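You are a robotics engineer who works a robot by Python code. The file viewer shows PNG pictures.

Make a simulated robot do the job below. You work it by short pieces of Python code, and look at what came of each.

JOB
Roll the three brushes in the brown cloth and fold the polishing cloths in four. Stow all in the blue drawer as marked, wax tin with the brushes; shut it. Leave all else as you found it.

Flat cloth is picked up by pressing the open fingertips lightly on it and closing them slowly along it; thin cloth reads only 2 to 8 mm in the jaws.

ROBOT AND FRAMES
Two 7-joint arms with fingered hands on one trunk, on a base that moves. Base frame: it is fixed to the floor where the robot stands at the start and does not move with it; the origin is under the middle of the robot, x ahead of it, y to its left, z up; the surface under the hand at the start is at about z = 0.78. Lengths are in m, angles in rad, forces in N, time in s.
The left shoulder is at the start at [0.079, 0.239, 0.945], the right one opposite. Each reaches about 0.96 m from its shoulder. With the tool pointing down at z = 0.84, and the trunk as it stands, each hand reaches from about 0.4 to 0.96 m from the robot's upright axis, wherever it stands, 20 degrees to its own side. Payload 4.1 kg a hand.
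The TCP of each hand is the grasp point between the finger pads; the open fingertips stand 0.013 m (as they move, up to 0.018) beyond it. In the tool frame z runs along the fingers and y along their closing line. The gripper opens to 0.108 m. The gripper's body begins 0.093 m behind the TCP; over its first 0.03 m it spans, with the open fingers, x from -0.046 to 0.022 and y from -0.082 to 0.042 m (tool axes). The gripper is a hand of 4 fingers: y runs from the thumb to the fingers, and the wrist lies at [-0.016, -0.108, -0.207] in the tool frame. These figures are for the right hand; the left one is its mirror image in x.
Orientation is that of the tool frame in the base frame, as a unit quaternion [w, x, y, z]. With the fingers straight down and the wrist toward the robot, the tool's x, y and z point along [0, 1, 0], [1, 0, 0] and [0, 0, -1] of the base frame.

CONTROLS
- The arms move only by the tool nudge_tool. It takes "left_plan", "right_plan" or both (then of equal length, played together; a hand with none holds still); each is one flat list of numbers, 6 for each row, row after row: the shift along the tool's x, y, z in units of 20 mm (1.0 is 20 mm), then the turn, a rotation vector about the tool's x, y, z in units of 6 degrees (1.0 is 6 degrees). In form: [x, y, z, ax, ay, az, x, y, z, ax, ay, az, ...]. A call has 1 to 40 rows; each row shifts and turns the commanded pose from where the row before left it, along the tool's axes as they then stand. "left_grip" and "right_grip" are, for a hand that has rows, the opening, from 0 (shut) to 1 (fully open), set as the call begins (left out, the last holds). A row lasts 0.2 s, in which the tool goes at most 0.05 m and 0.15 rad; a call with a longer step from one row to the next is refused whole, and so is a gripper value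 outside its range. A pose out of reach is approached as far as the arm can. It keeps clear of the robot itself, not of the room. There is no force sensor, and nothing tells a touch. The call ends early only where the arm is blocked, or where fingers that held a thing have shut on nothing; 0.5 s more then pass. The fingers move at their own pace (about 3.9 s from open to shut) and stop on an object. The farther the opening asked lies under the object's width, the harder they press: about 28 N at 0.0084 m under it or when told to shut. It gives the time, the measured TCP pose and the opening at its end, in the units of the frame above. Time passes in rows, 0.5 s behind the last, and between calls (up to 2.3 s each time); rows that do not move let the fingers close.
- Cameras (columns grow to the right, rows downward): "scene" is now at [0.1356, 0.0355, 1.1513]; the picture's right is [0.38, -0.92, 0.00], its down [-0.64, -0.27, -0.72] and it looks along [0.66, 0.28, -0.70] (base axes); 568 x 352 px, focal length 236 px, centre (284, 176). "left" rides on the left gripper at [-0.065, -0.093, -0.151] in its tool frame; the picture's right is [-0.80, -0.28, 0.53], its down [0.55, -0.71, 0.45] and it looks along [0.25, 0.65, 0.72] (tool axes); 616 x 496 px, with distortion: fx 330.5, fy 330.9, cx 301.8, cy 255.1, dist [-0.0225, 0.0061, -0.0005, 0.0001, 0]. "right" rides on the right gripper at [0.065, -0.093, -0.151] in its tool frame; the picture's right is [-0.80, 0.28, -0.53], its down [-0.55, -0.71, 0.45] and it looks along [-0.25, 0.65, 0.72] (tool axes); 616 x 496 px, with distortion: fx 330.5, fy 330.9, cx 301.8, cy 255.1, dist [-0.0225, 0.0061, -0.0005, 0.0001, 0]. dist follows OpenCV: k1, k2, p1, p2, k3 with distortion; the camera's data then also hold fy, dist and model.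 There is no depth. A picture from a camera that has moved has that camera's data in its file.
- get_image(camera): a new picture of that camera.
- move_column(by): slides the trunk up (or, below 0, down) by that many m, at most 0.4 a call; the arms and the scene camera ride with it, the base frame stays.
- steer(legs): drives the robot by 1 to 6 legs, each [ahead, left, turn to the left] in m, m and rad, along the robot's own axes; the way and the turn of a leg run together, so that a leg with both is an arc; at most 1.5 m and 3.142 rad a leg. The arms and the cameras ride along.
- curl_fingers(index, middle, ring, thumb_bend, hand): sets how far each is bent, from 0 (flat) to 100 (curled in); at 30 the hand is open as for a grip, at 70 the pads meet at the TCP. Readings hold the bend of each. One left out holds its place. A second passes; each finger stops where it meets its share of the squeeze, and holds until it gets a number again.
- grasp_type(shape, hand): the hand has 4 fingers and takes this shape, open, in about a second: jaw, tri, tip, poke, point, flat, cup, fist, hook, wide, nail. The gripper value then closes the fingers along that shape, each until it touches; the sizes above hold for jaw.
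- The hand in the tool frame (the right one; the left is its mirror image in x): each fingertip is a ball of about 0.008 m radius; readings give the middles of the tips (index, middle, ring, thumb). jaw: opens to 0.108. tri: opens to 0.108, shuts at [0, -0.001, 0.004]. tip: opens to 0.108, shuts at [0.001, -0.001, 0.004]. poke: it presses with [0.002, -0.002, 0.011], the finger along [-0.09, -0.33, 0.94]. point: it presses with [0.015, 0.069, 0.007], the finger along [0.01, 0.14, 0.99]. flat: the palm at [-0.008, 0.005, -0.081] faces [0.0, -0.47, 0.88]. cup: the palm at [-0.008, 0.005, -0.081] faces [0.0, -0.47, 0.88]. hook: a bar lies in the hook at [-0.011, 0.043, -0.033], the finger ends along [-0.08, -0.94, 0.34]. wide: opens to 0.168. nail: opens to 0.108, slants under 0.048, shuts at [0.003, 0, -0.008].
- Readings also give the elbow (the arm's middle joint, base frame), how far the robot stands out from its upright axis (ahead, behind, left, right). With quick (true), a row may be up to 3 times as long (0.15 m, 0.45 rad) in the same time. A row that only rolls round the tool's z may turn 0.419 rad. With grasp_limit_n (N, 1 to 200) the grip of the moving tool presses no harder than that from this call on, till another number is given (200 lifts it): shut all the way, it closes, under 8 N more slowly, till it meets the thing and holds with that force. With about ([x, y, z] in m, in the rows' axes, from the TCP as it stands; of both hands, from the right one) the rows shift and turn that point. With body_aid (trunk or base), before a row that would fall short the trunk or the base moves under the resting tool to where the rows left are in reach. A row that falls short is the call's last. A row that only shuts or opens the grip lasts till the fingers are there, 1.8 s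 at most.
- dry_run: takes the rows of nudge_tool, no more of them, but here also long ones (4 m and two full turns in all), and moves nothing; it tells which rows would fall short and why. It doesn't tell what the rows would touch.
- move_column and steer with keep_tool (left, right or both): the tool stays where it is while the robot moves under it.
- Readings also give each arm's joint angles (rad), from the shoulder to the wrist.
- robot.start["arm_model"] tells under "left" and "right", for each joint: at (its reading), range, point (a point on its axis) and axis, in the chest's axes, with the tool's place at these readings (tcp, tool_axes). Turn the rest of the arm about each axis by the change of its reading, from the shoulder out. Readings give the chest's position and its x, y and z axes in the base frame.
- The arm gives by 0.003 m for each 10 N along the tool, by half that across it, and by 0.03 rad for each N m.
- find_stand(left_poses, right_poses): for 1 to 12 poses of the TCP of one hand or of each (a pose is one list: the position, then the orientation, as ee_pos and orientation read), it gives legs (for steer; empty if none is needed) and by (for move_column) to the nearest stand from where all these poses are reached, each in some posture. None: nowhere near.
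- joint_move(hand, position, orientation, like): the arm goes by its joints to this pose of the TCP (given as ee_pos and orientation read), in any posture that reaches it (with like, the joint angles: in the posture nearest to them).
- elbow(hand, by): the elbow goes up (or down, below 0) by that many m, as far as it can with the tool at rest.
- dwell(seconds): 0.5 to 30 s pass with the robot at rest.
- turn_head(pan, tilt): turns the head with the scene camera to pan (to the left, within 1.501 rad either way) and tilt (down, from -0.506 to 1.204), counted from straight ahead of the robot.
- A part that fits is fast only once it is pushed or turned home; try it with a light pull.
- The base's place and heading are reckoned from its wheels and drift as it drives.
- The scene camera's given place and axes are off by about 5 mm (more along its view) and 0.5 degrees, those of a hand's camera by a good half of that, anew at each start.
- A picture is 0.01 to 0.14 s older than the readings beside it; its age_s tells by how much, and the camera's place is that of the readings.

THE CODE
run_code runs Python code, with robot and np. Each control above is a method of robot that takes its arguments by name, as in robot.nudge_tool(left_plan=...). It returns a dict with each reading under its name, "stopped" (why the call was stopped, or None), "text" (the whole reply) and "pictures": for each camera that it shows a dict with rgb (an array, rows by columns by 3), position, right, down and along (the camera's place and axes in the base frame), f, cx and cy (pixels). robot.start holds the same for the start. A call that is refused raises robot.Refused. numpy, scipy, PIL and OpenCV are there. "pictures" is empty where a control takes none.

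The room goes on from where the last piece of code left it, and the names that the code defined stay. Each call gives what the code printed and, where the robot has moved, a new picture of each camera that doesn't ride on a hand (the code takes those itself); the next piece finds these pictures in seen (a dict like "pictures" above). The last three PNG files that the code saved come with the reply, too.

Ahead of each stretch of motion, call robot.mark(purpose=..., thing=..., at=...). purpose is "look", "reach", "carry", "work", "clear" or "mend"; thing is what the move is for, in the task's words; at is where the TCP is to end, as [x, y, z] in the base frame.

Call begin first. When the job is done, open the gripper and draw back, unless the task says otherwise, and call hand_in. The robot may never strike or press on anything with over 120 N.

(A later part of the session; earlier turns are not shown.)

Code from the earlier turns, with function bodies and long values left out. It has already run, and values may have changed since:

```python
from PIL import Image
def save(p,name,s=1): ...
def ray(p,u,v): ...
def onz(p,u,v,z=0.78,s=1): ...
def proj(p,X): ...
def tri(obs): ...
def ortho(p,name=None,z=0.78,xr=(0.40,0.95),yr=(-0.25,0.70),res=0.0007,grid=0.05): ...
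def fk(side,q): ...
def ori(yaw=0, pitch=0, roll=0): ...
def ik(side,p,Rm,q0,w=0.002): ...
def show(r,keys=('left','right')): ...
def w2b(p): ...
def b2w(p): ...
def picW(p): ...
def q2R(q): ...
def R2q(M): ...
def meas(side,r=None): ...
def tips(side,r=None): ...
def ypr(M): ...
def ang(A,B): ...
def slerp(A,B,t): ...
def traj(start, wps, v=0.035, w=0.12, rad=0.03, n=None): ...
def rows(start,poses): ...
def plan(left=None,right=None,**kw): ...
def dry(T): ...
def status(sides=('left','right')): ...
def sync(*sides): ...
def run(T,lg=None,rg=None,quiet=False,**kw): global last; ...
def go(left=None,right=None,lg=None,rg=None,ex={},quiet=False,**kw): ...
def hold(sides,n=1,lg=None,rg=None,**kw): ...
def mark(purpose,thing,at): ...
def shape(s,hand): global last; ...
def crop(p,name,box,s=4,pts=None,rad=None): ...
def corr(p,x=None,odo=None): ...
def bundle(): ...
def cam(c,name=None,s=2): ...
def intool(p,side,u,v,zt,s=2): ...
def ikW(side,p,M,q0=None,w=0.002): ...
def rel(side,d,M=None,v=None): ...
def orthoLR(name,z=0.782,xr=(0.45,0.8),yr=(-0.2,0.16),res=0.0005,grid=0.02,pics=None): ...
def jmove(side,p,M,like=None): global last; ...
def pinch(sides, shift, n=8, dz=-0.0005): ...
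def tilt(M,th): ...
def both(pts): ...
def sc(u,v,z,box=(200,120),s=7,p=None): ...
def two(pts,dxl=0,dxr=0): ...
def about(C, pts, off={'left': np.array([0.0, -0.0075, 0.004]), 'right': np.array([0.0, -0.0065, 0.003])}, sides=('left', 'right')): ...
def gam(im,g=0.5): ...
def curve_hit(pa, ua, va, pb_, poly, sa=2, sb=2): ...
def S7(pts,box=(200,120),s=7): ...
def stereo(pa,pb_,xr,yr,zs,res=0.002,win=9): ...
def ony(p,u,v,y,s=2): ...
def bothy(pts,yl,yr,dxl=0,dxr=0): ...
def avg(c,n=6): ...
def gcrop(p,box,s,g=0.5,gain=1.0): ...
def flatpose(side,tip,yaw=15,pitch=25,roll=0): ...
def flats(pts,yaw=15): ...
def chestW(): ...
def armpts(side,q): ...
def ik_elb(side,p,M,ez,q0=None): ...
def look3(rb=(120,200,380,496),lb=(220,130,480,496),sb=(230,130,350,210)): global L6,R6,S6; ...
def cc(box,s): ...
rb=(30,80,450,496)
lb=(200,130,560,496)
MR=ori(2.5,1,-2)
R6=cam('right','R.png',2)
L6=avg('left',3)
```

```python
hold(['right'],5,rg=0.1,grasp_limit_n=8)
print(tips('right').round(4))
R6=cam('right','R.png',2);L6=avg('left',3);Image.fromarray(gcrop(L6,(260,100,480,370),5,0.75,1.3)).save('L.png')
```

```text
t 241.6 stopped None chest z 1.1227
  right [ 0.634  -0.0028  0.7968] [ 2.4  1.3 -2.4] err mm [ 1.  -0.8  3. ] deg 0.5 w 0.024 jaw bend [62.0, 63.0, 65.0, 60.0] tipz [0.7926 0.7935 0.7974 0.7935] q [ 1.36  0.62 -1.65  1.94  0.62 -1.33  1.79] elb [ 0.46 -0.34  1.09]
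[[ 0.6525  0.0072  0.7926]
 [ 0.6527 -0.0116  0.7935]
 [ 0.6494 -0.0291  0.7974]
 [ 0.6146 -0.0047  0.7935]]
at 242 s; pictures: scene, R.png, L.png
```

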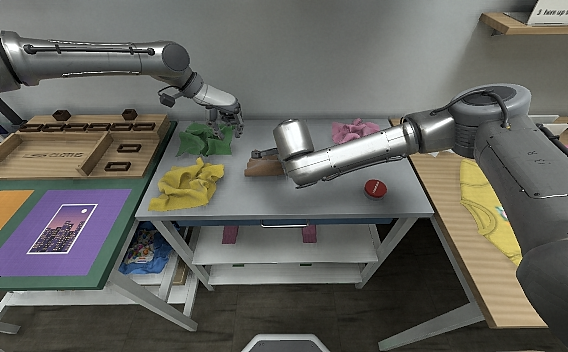

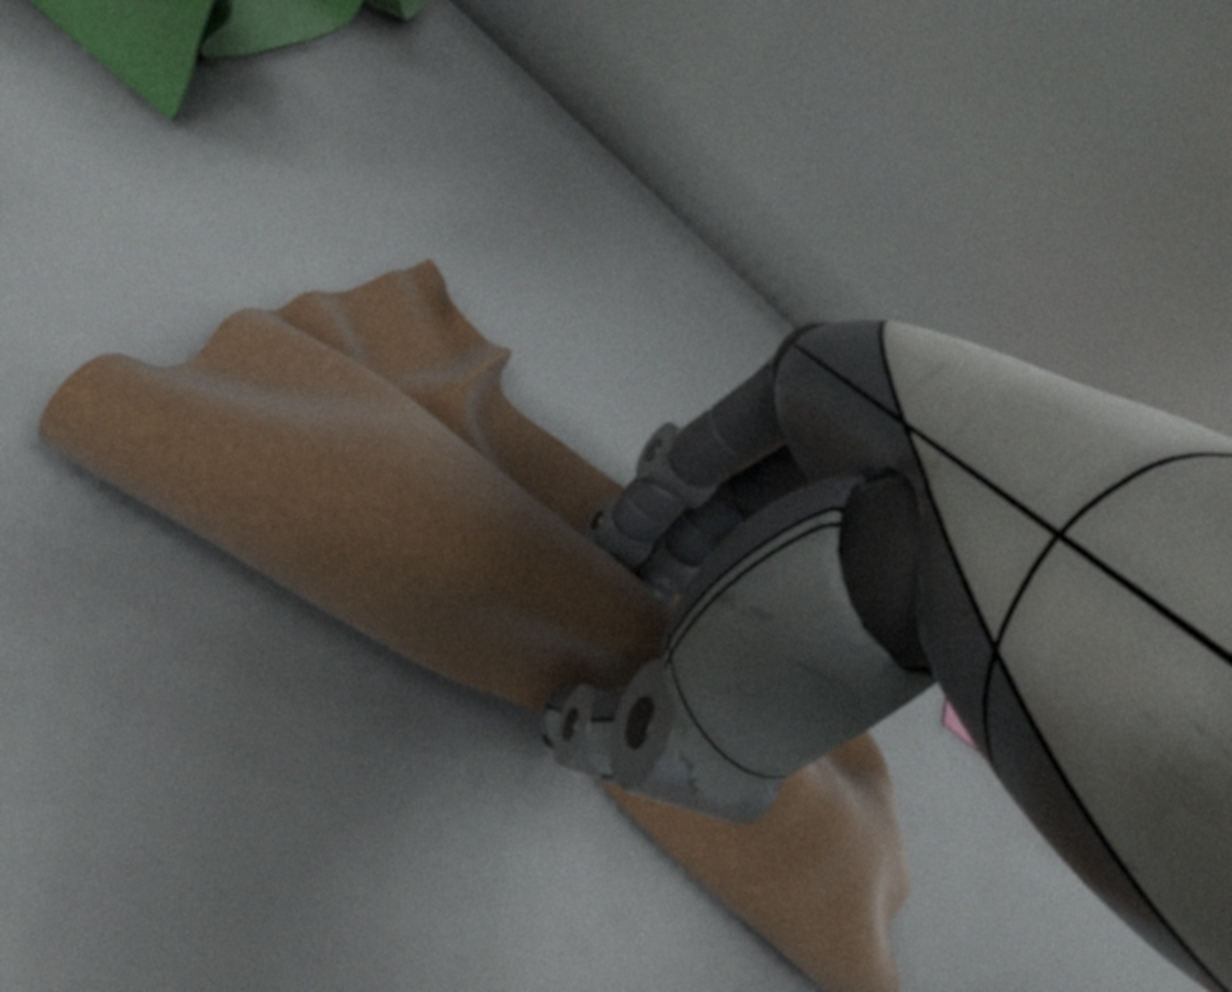

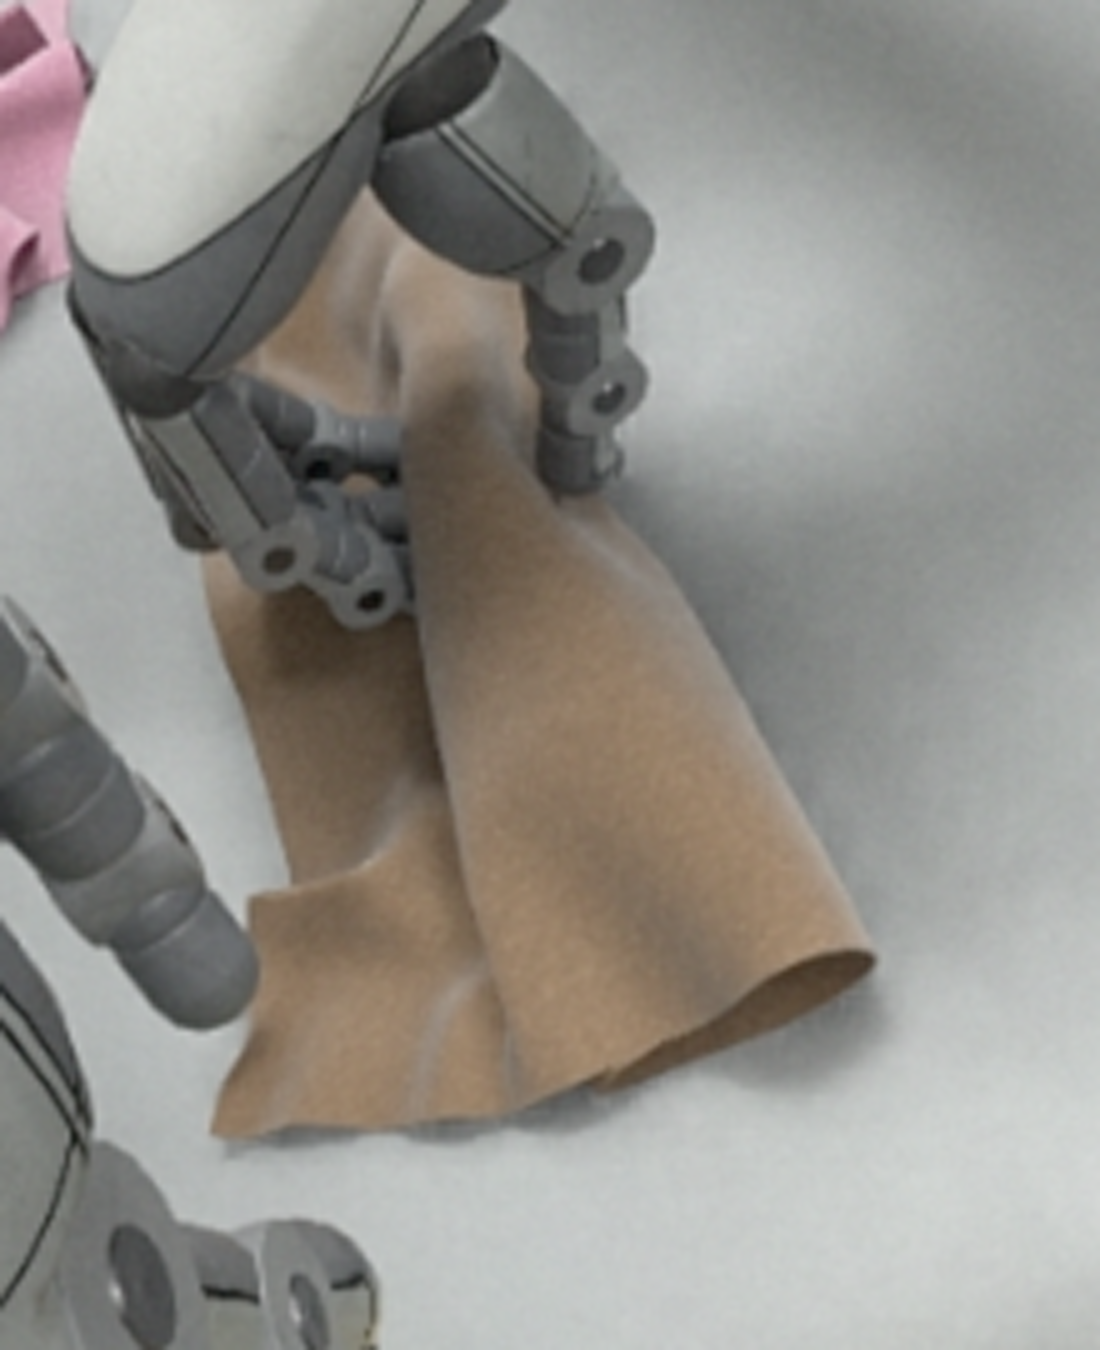

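```python
run(plan(right=[rel('right',[0,0,0.0095],None,0.0012)]),rg=0,grasp_limit_n=10)
print(tips('right').round(4))
R6=cam('right','R.png',2);L6=avg('left',3);Image.fromarray(gcrop(L6,(260,100,480,370),5,0.75,1.3)).save('L.png')
```

```text
t 243.7 stopped None chest z 1.1227
  right [ 0.6331 -0.003   0.8034] [ 2.4  1.2 -2.2] err mm [ 0.1 -1.   0.1] deg 0.3 w 0.0198 jaw bend [65.0, 65.0, 66.0, 63.0] tipz [0.7998 0.8013 0.8032 0.8013] q [ 1.37  0.63 -1.64  1.95  0.63 -1.34  1.79] elb [ 0.46 -0.34  1.09]
[[ 0.6489  0.0053  0.7998]
 [ 0.6489 -0.0132  0.8013]
 [ 0.6474 -0.0292  0.8032]
 [ 0.6189 -0.0034  0.8013]]
at 244 s; pictures: scene, R.png, L.png
```

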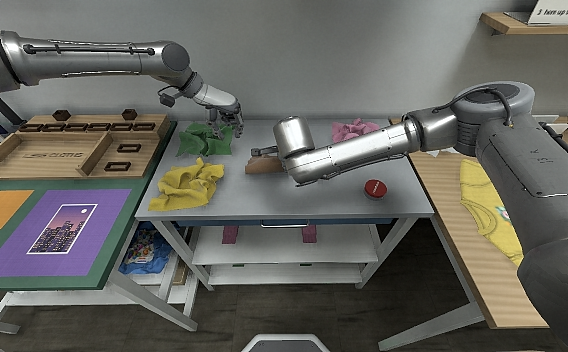

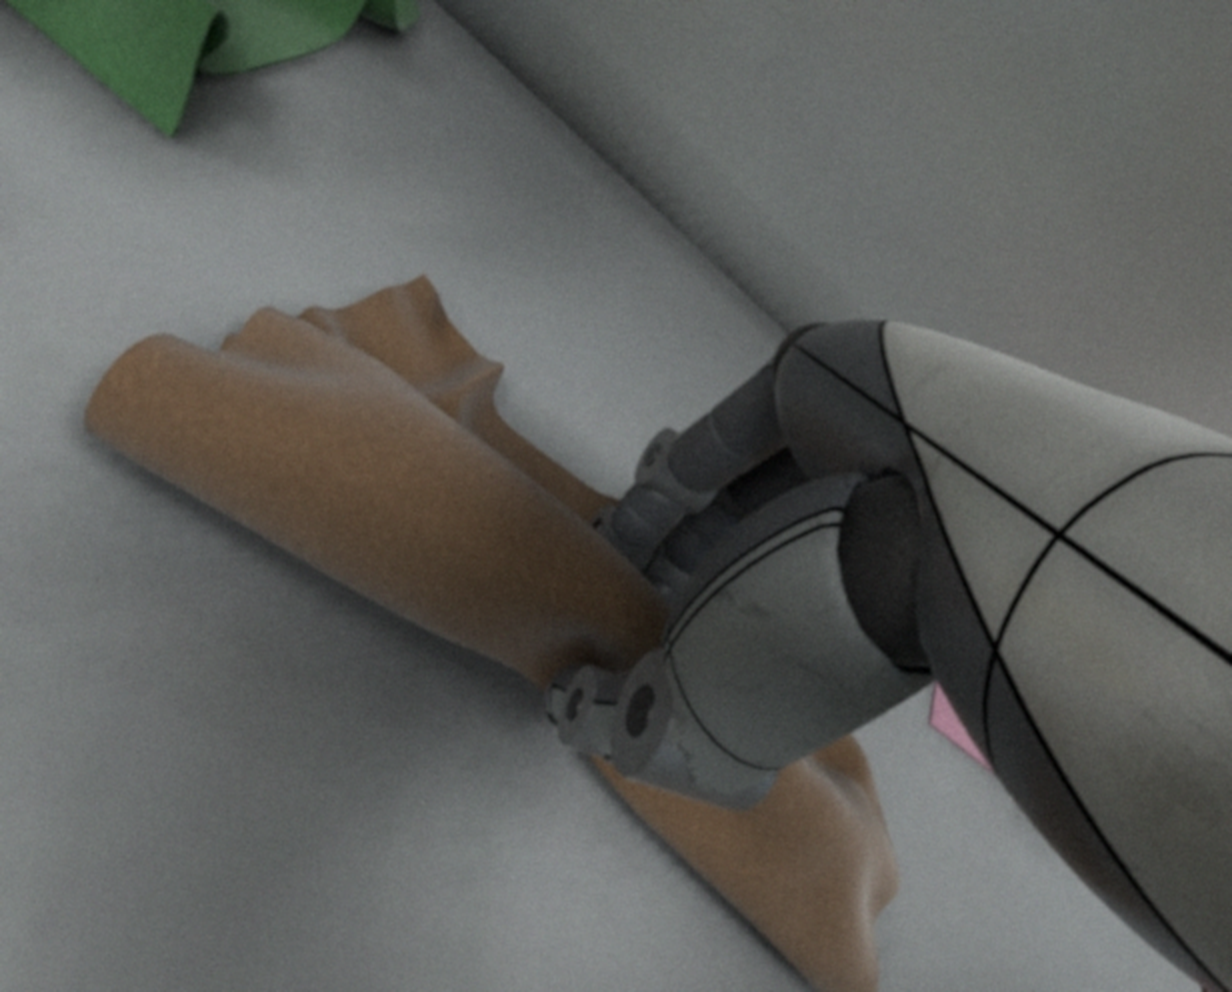

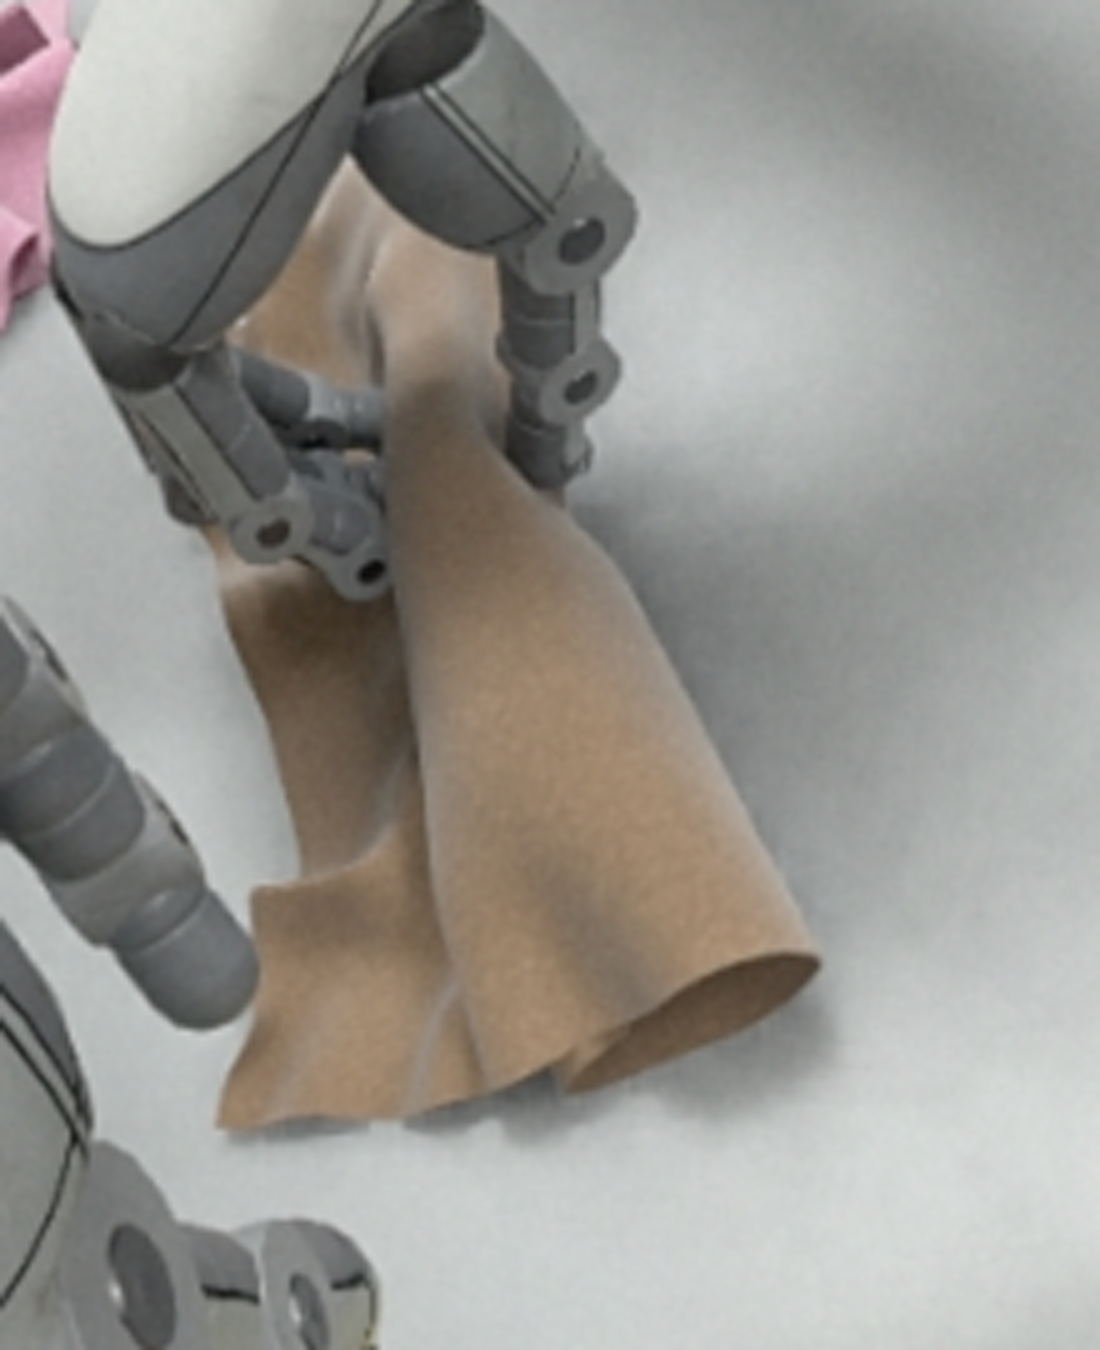

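```python
mark('work','brown cloth with the brushes',[0.625,-0.002,0.845])
run(plan(right=[rel('right',[0,0,0.012],None,0.004),([0.625,-0.002,0.845],ori(2.5,-12,-2),0.008)],rad=0.004))
print(tips('right').round(4))
R6=cam('right','R.png',2);L6=avg('left',3);Image.fromarray(gcrop(L6,(240,60,480,370),4,0.75,1.3)).save('L.png')
```

```text
t 245.6 stopped None chest z 1.1217
  right [ 0.6251 -0.0021  0.8452] [  2.5 -11.9  -2.1] err mm [ 0.1 -0.1  0.2] deg 0.1 w 0.0112 jaw bend [68.0, 68.0, 69.0, 66.0] tipz [0.8385 0.8403 0.8437 0.8443] q [ 1.48  0.65 -1.54  1.91  1.03 -1.32  1.61] elb [ 0.46 -0.34  1.14]
[[ 0.6347  0.0063  0.8385]
 [ 0.6353 -0.0106  0.8403]
 [ 0.6353 -0.0293  0.8437]
 [ 0.6156 -0.0017  0.8443]]
at 247 s; pictures: scene, R.png, L.png
```

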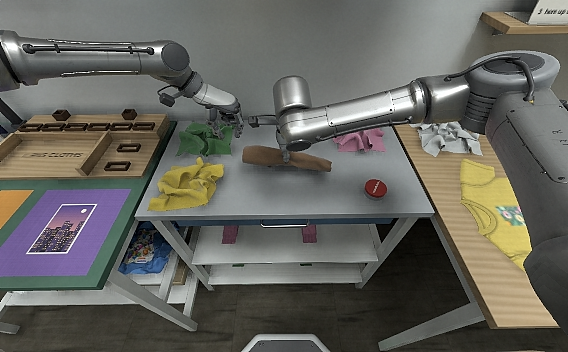

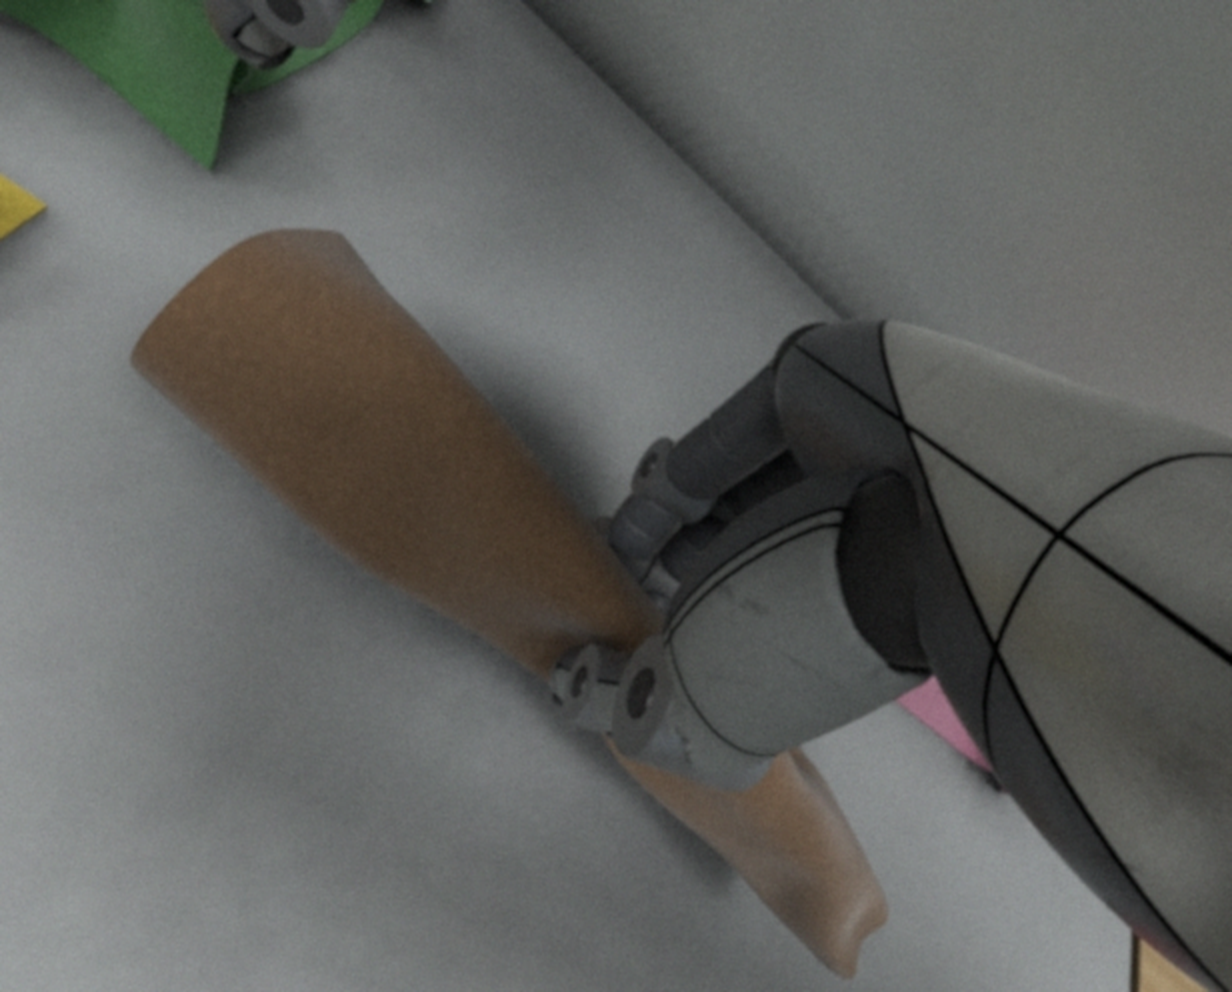

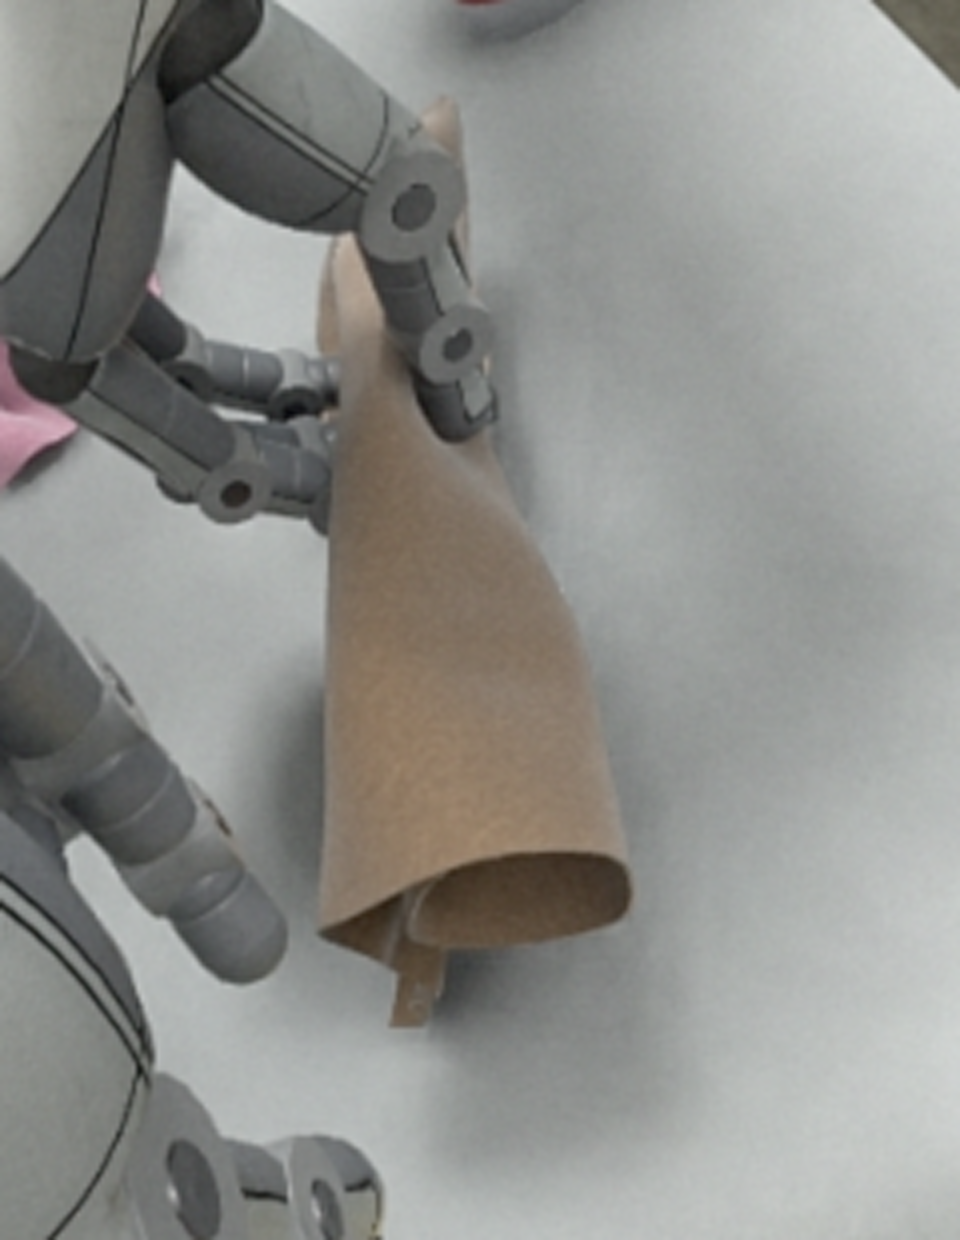

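```python
mark('work','brown cloth with the brushes',[0.685,-0.002,0.806])
run(plan(right=[([0.634,-0.002,0.833],ori(2.5,-12,-2),0.007),([0.664,-0.002,0.817],ori(2.5,-5,-2),0.008),([0.686,-0.002,0.808],ori(2.5,0,-2),0.007)],rad=0.01))
print(tips('right').round(4))
R6=cam('right','R.png',2);L6=avg('left',3);Image.fromarray(gcrop(L6,(200,100,440,390),4,0.75,1.3)).save('L.png')
```

```text
t 249.5 stopped None chest z 1.1227
  right [ 0.6867 -0.0031  0.8087] [ 2.5  0.2 -2. ] err mm [ 0.7 -1.1  0.7] deg 0.2 w 0.0077 jaw bend [69.0, 70.0, 70.0, 67.0] tipz [0.8047 0.8061 0.8089 0.8065] q [ 1.4   0.6  -1.62  1.77  0.72 -1.23  1.67] elb [ 0.46 -0.33  1.1 ]
[[ 0.6962  0.0063  0.8047]
 [ 0.696  -0.013   0.8061]
 [ 0.6946 -0.0295  0.8089]
 [ 0.676  -0.0031  0.8065]]
at 251 s; pictures: scene, R.png, L.png
```

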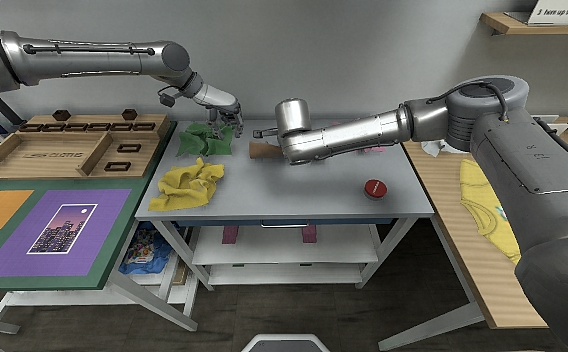

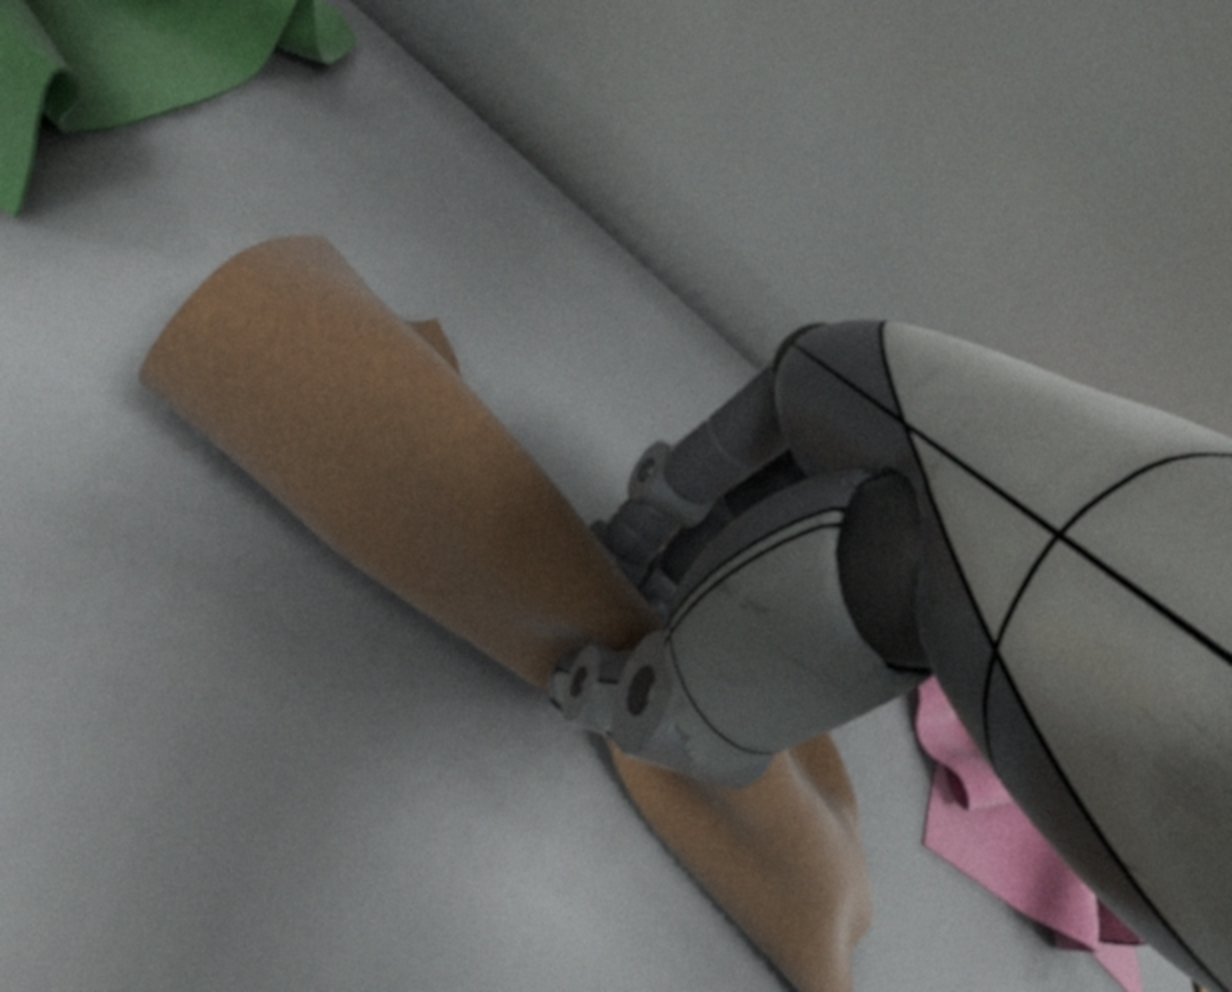

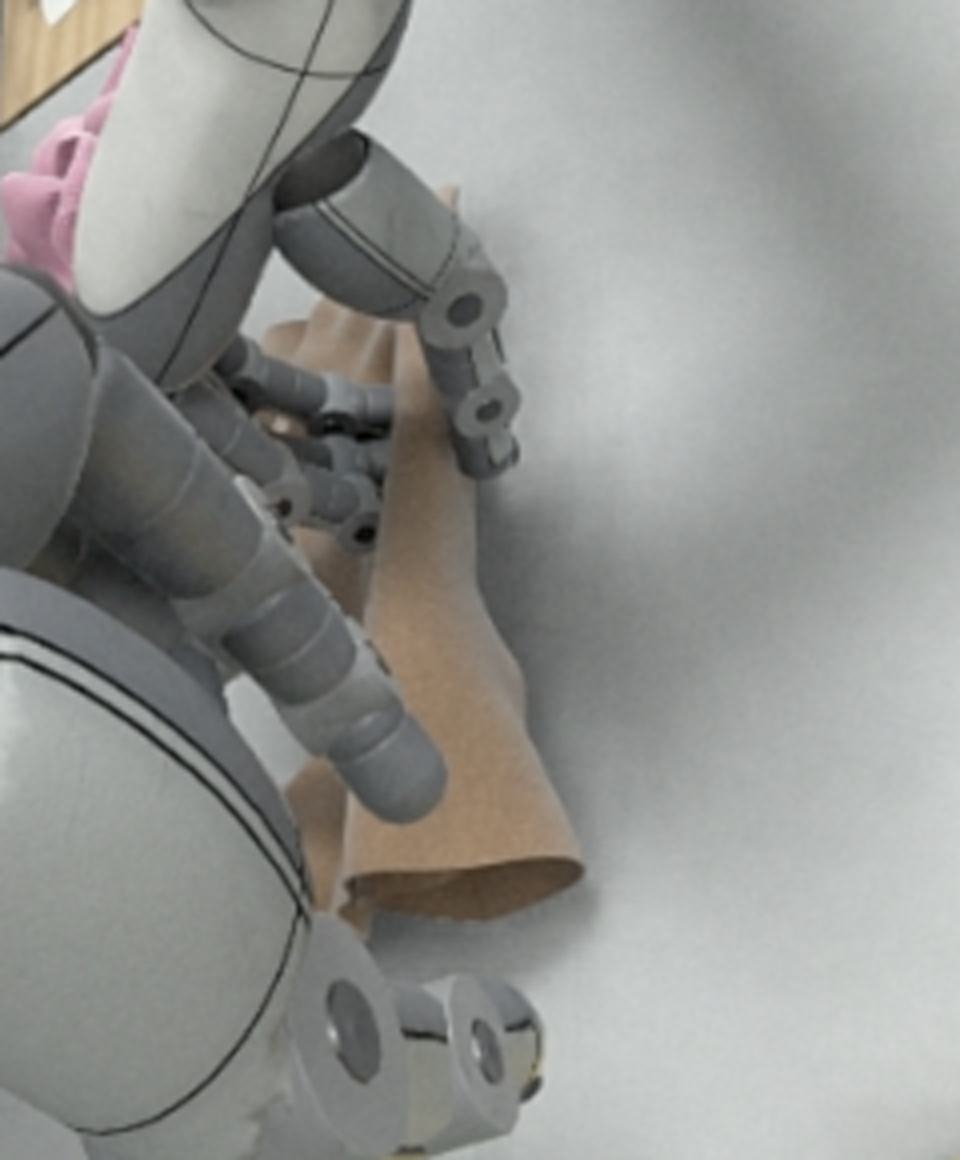

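```python
mark('mend','brown cloth with the brushes',[0.635,-0.002,0.868])
run(plan(right=[([0.675,-0.002,0.83],ori(2.5,-8,-5),0.008),([0.635,-0.002,0.868],ori(2.5,-32,-9),0.012)],rad=0.01,w=0.08),grasp_limit_n=15)
R6=cam('right','R.png',2);L6=avg('left',3);Image.fromarray(gcrop(L6,(240,40,480,370),4,0.75,1.3)).save('L.png');S6=avg('scene',3);Image.fromarray(gcrop(S6,(230,125,350,205),8,0.8,1.3)).save('S.png')
```

```text
t 253.3 stopped None chest z 1.1255
  right [ 0.635  -0.0021  0.8681] [  2.3 -31.8  -9. ] err mm [-0.  -0.1  0.1] deg 0.2 w 0.007 jaw bend [69.0, 70.0, 70.0, 68.0] tipz [0.8582 0.861  0.867  0.8703] q [ 1.56  0.51 -1.48  1.55  1.5  -1.46  1.22] elb [ 0.47 -0.28  1.16]
at 254 s; pictures: scene, R.png, L.png, S.png
```

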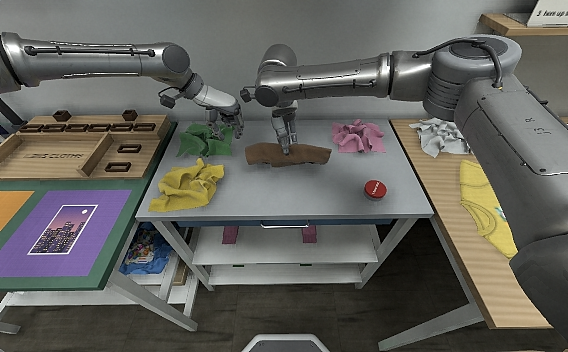

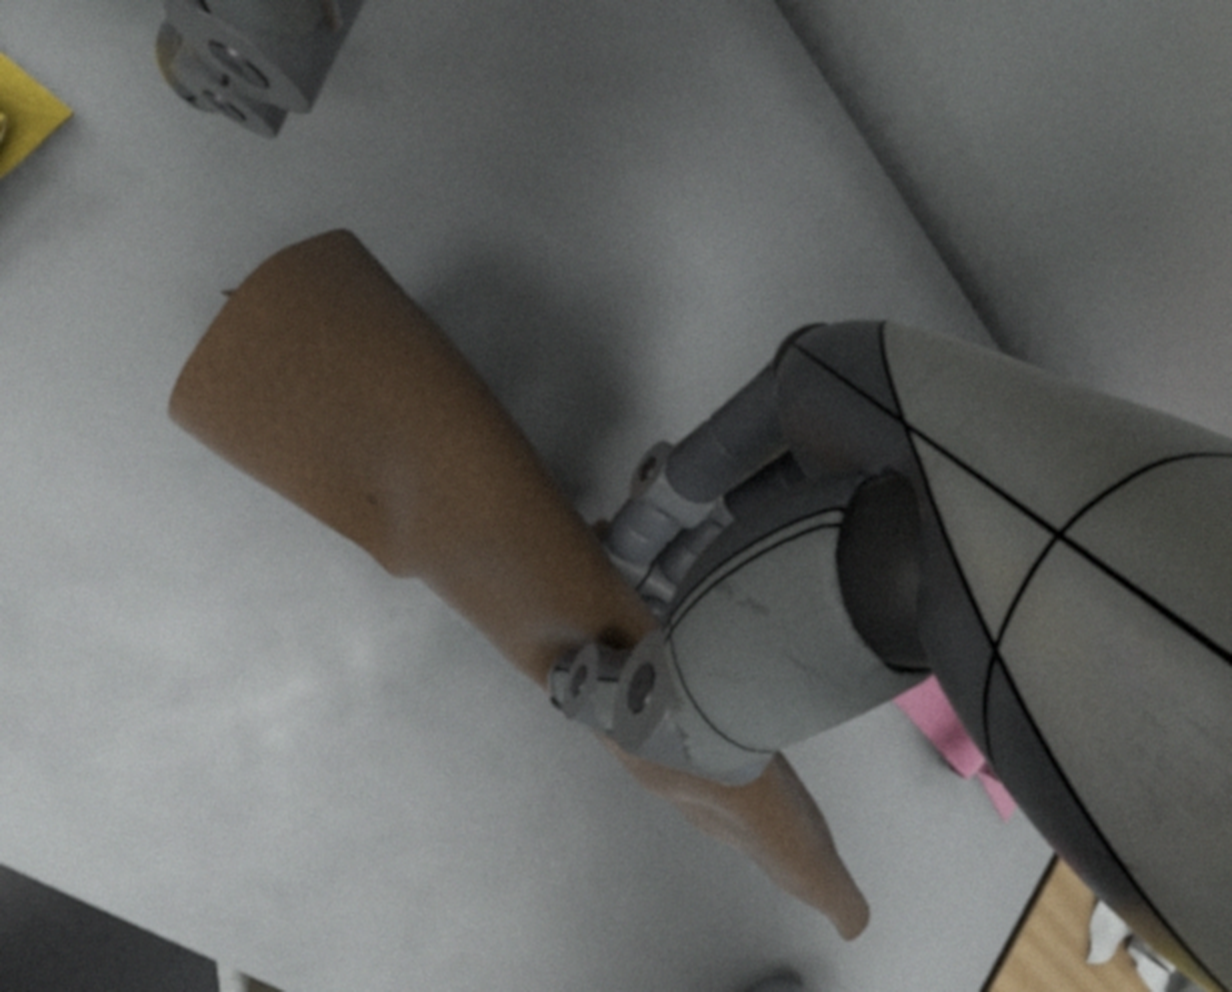

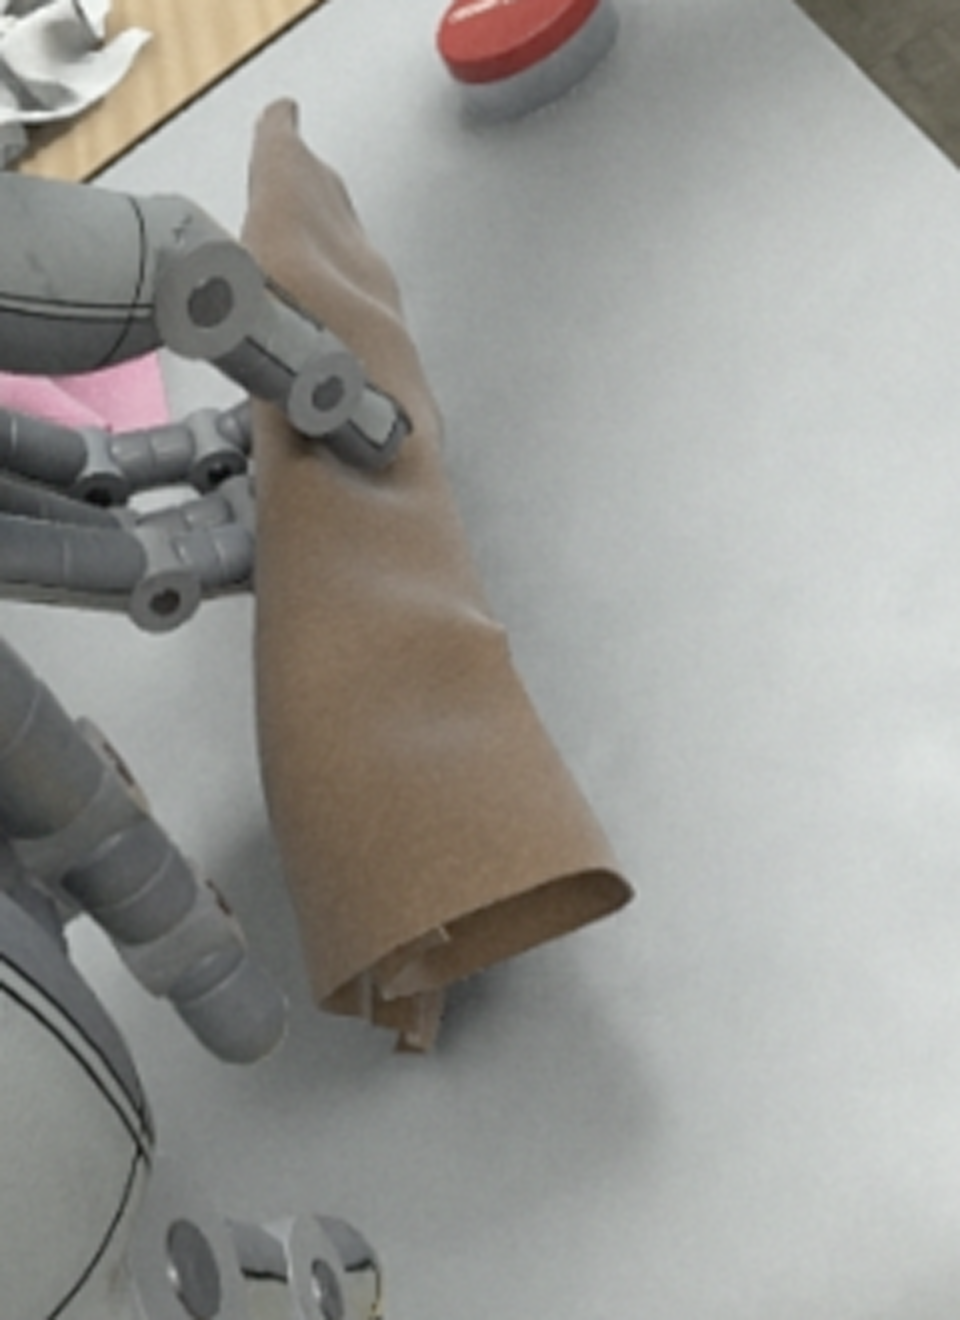

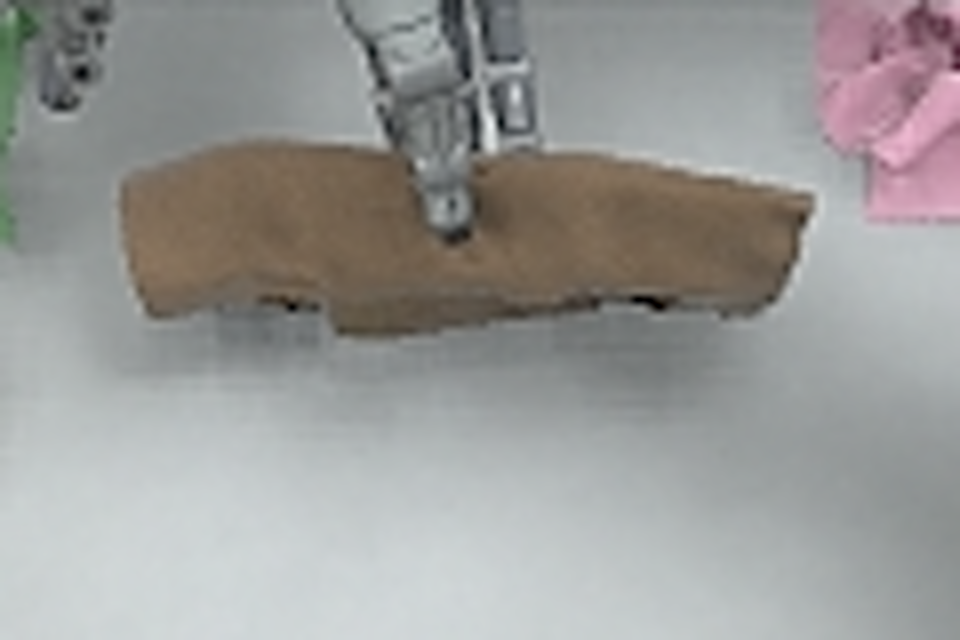

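```python
S6=avg('scene',8);R6=avg('right',4)
lc=cc((240,40),4);sc2=cc((230,125),8)
print('near fold L',tri([(L6,*lc(633,893),1),(S6,*sc2(150,317),1)]),tri([(L6,*lc(633,893),1),(R6,170,408,2)]))
print('top L',tri([(L6,*lc(323,1005),1),(R6,345,232,2)]))
print('bulge',tri([(L6,*lc(505,630),1),(R6,395,575,2)]),tri([(L6,*lc(505,630),1),(S6,*sc2(335,335),1)]))
print('tail L',tri([(L6,*lc(396,1050),1),(R6,222,293,2)]),tri([(L6,*lc(432,1050),1),(R6,222,293,2)]))
print('right end',tri([(L6,*lc(285,100),1),(R6,850,938,2)]))
for u,v in [(280,303),(335,335),(640,303),(740,315)]: print([onz(S6,*sc2(u,v),z).round(3) for z in (0.781,0.80,0.82)])
Image.fromarray(gcrop(S6,(235,130,340,180),12,0.7,1.5)).save('S.png');Image.fromarray(gcrop(L6,(300,220,420,330),9,0.65,1.4)).save('L.png')
```

```text
near fold L (array([0.6141, 0.1098, 0.8311]), [0.0004, 0.0004]) (array([0.6131, 0.1149, 0.8402]), [0.0001, 0.0001])
top L (array([0.6731, 0.1144, 0.848 ]), [0.0003, 0.0003])
bulge (array([0.6159, 0.049 , 0.8465]), [0.001, 0.001]) (array([0.615 , 0.0386, 0.8277]), [0.0067, 0.0067])
tail L (array([0.6509, 0.127 , 0.8484]), [0.0102, 0.0102]) (array([0.6492, 0.1271, 0.8418]), [0.0075, 0.0075])
right end (array([ 0.6144, -0.1249,  0.8826]), [0.0013, 0.0013])
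[array([0.669, 0.068, 0.781]), array([0.651, 0.066, 0.8  ]), array([0.631, 0.064, 0.82 ])]
[array([0.651, 0.045, 0.781]), array([0.633, 0.044, 0.8  ]), array([0.614, 0.042, 0.82 ])]
[array([ 0.667, -0.079,  0.781]), array([ 0.649, -0.076,  0.8  ]), array([ 0.629, -0.073,  0.82 ])]
[array([ 0.66 , -0.119,  0.781]), array([ 0.642, -0.114,  0.8  ]), array([ 0.623, -0.11 ,  0.82 ])]
at 254 s; pictures: S.png, L.png
```

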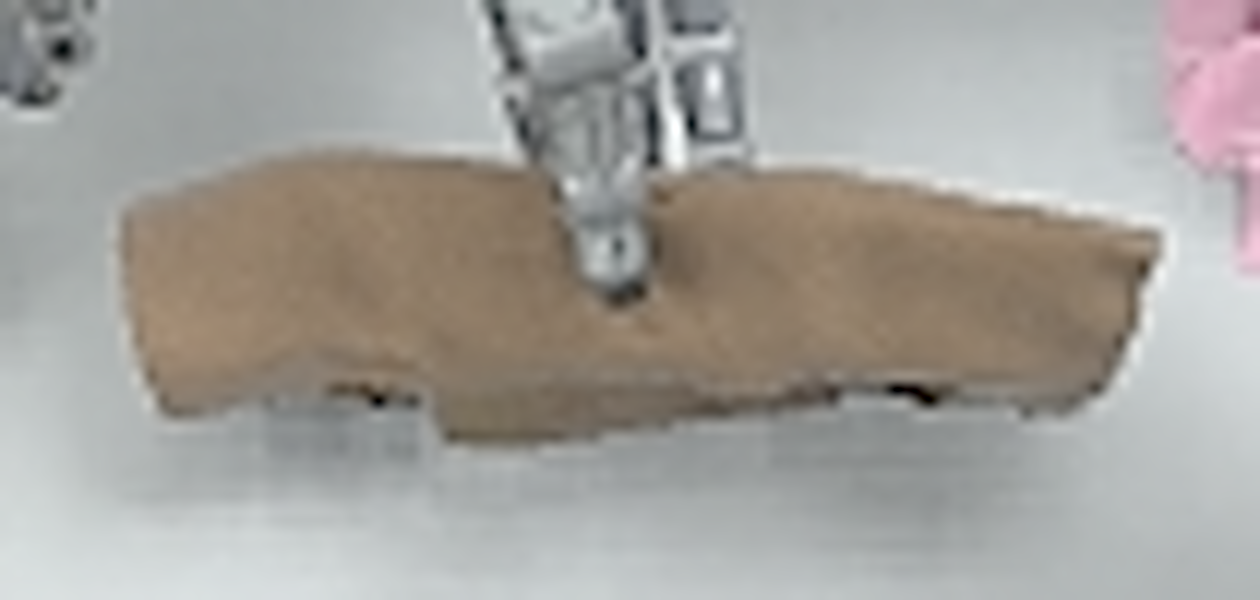

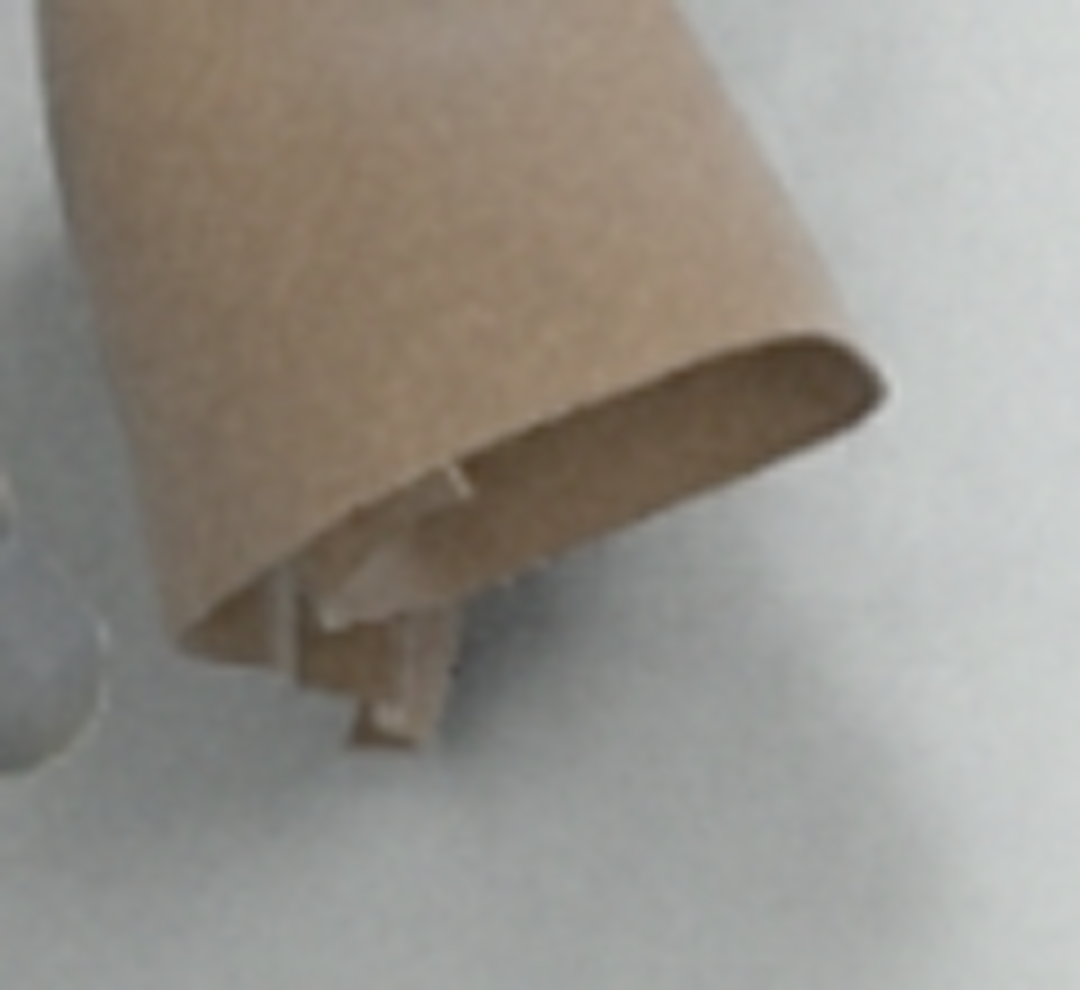

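```python
mark('work','brown cloth with the brushes',[0.63,-0.002,0.85])
Mx=ori(2.5,-40,-5)
T=plan(right=[([0.60,-0.002,0.877],Mx,0.02),([0.555,-0.002,0.874],Mx,0.02),([0.58,-0.002,0.86],Mx,0.02),([0.635,-0.002,0.846],Mx,0.02)],rad=0.012);dry(T)
run(T)
R6=cam('right','R.png',2);L6=avg('left',3);Image.fromarray(gcrop(L6,(240,40,480,370),4,0.75,1.3)).save('L.png');S6=avg('scene',3);Image.fromarray(gcrop(S6,(230,125,350,205),8,0.8,1.3)).save('S.png')
```

```text
DRY 8 rows: every row is in reach
right fingertips at the last pose, as now bent (base frame): [[0.724, 0.26, 0.836], [0.727, 0.242, 0.838], [0.732, 0.225, 0.843], [0.711, 0.252, 0.85]]
t 256.3 stopped None chest z 1.1196
  right [ 0.6353 -0.0029  0.8459] [  2.1 -39.9  -5.3] err mm [ 0.3 -0.9 -0.1] deg 0.3 w 0.007 jaw bend [69.0, 70.0, 70.0, 68.0] tipz [0.8357 0.8375 0.8431 0.8504] q [ 1.52  0.48 -1.45  1.4   1.62 -1.48  1.12] elb [ 0.48 -0.27  1.14]
at 257 s; pictures: scene, R.png, L.png, S.png
```

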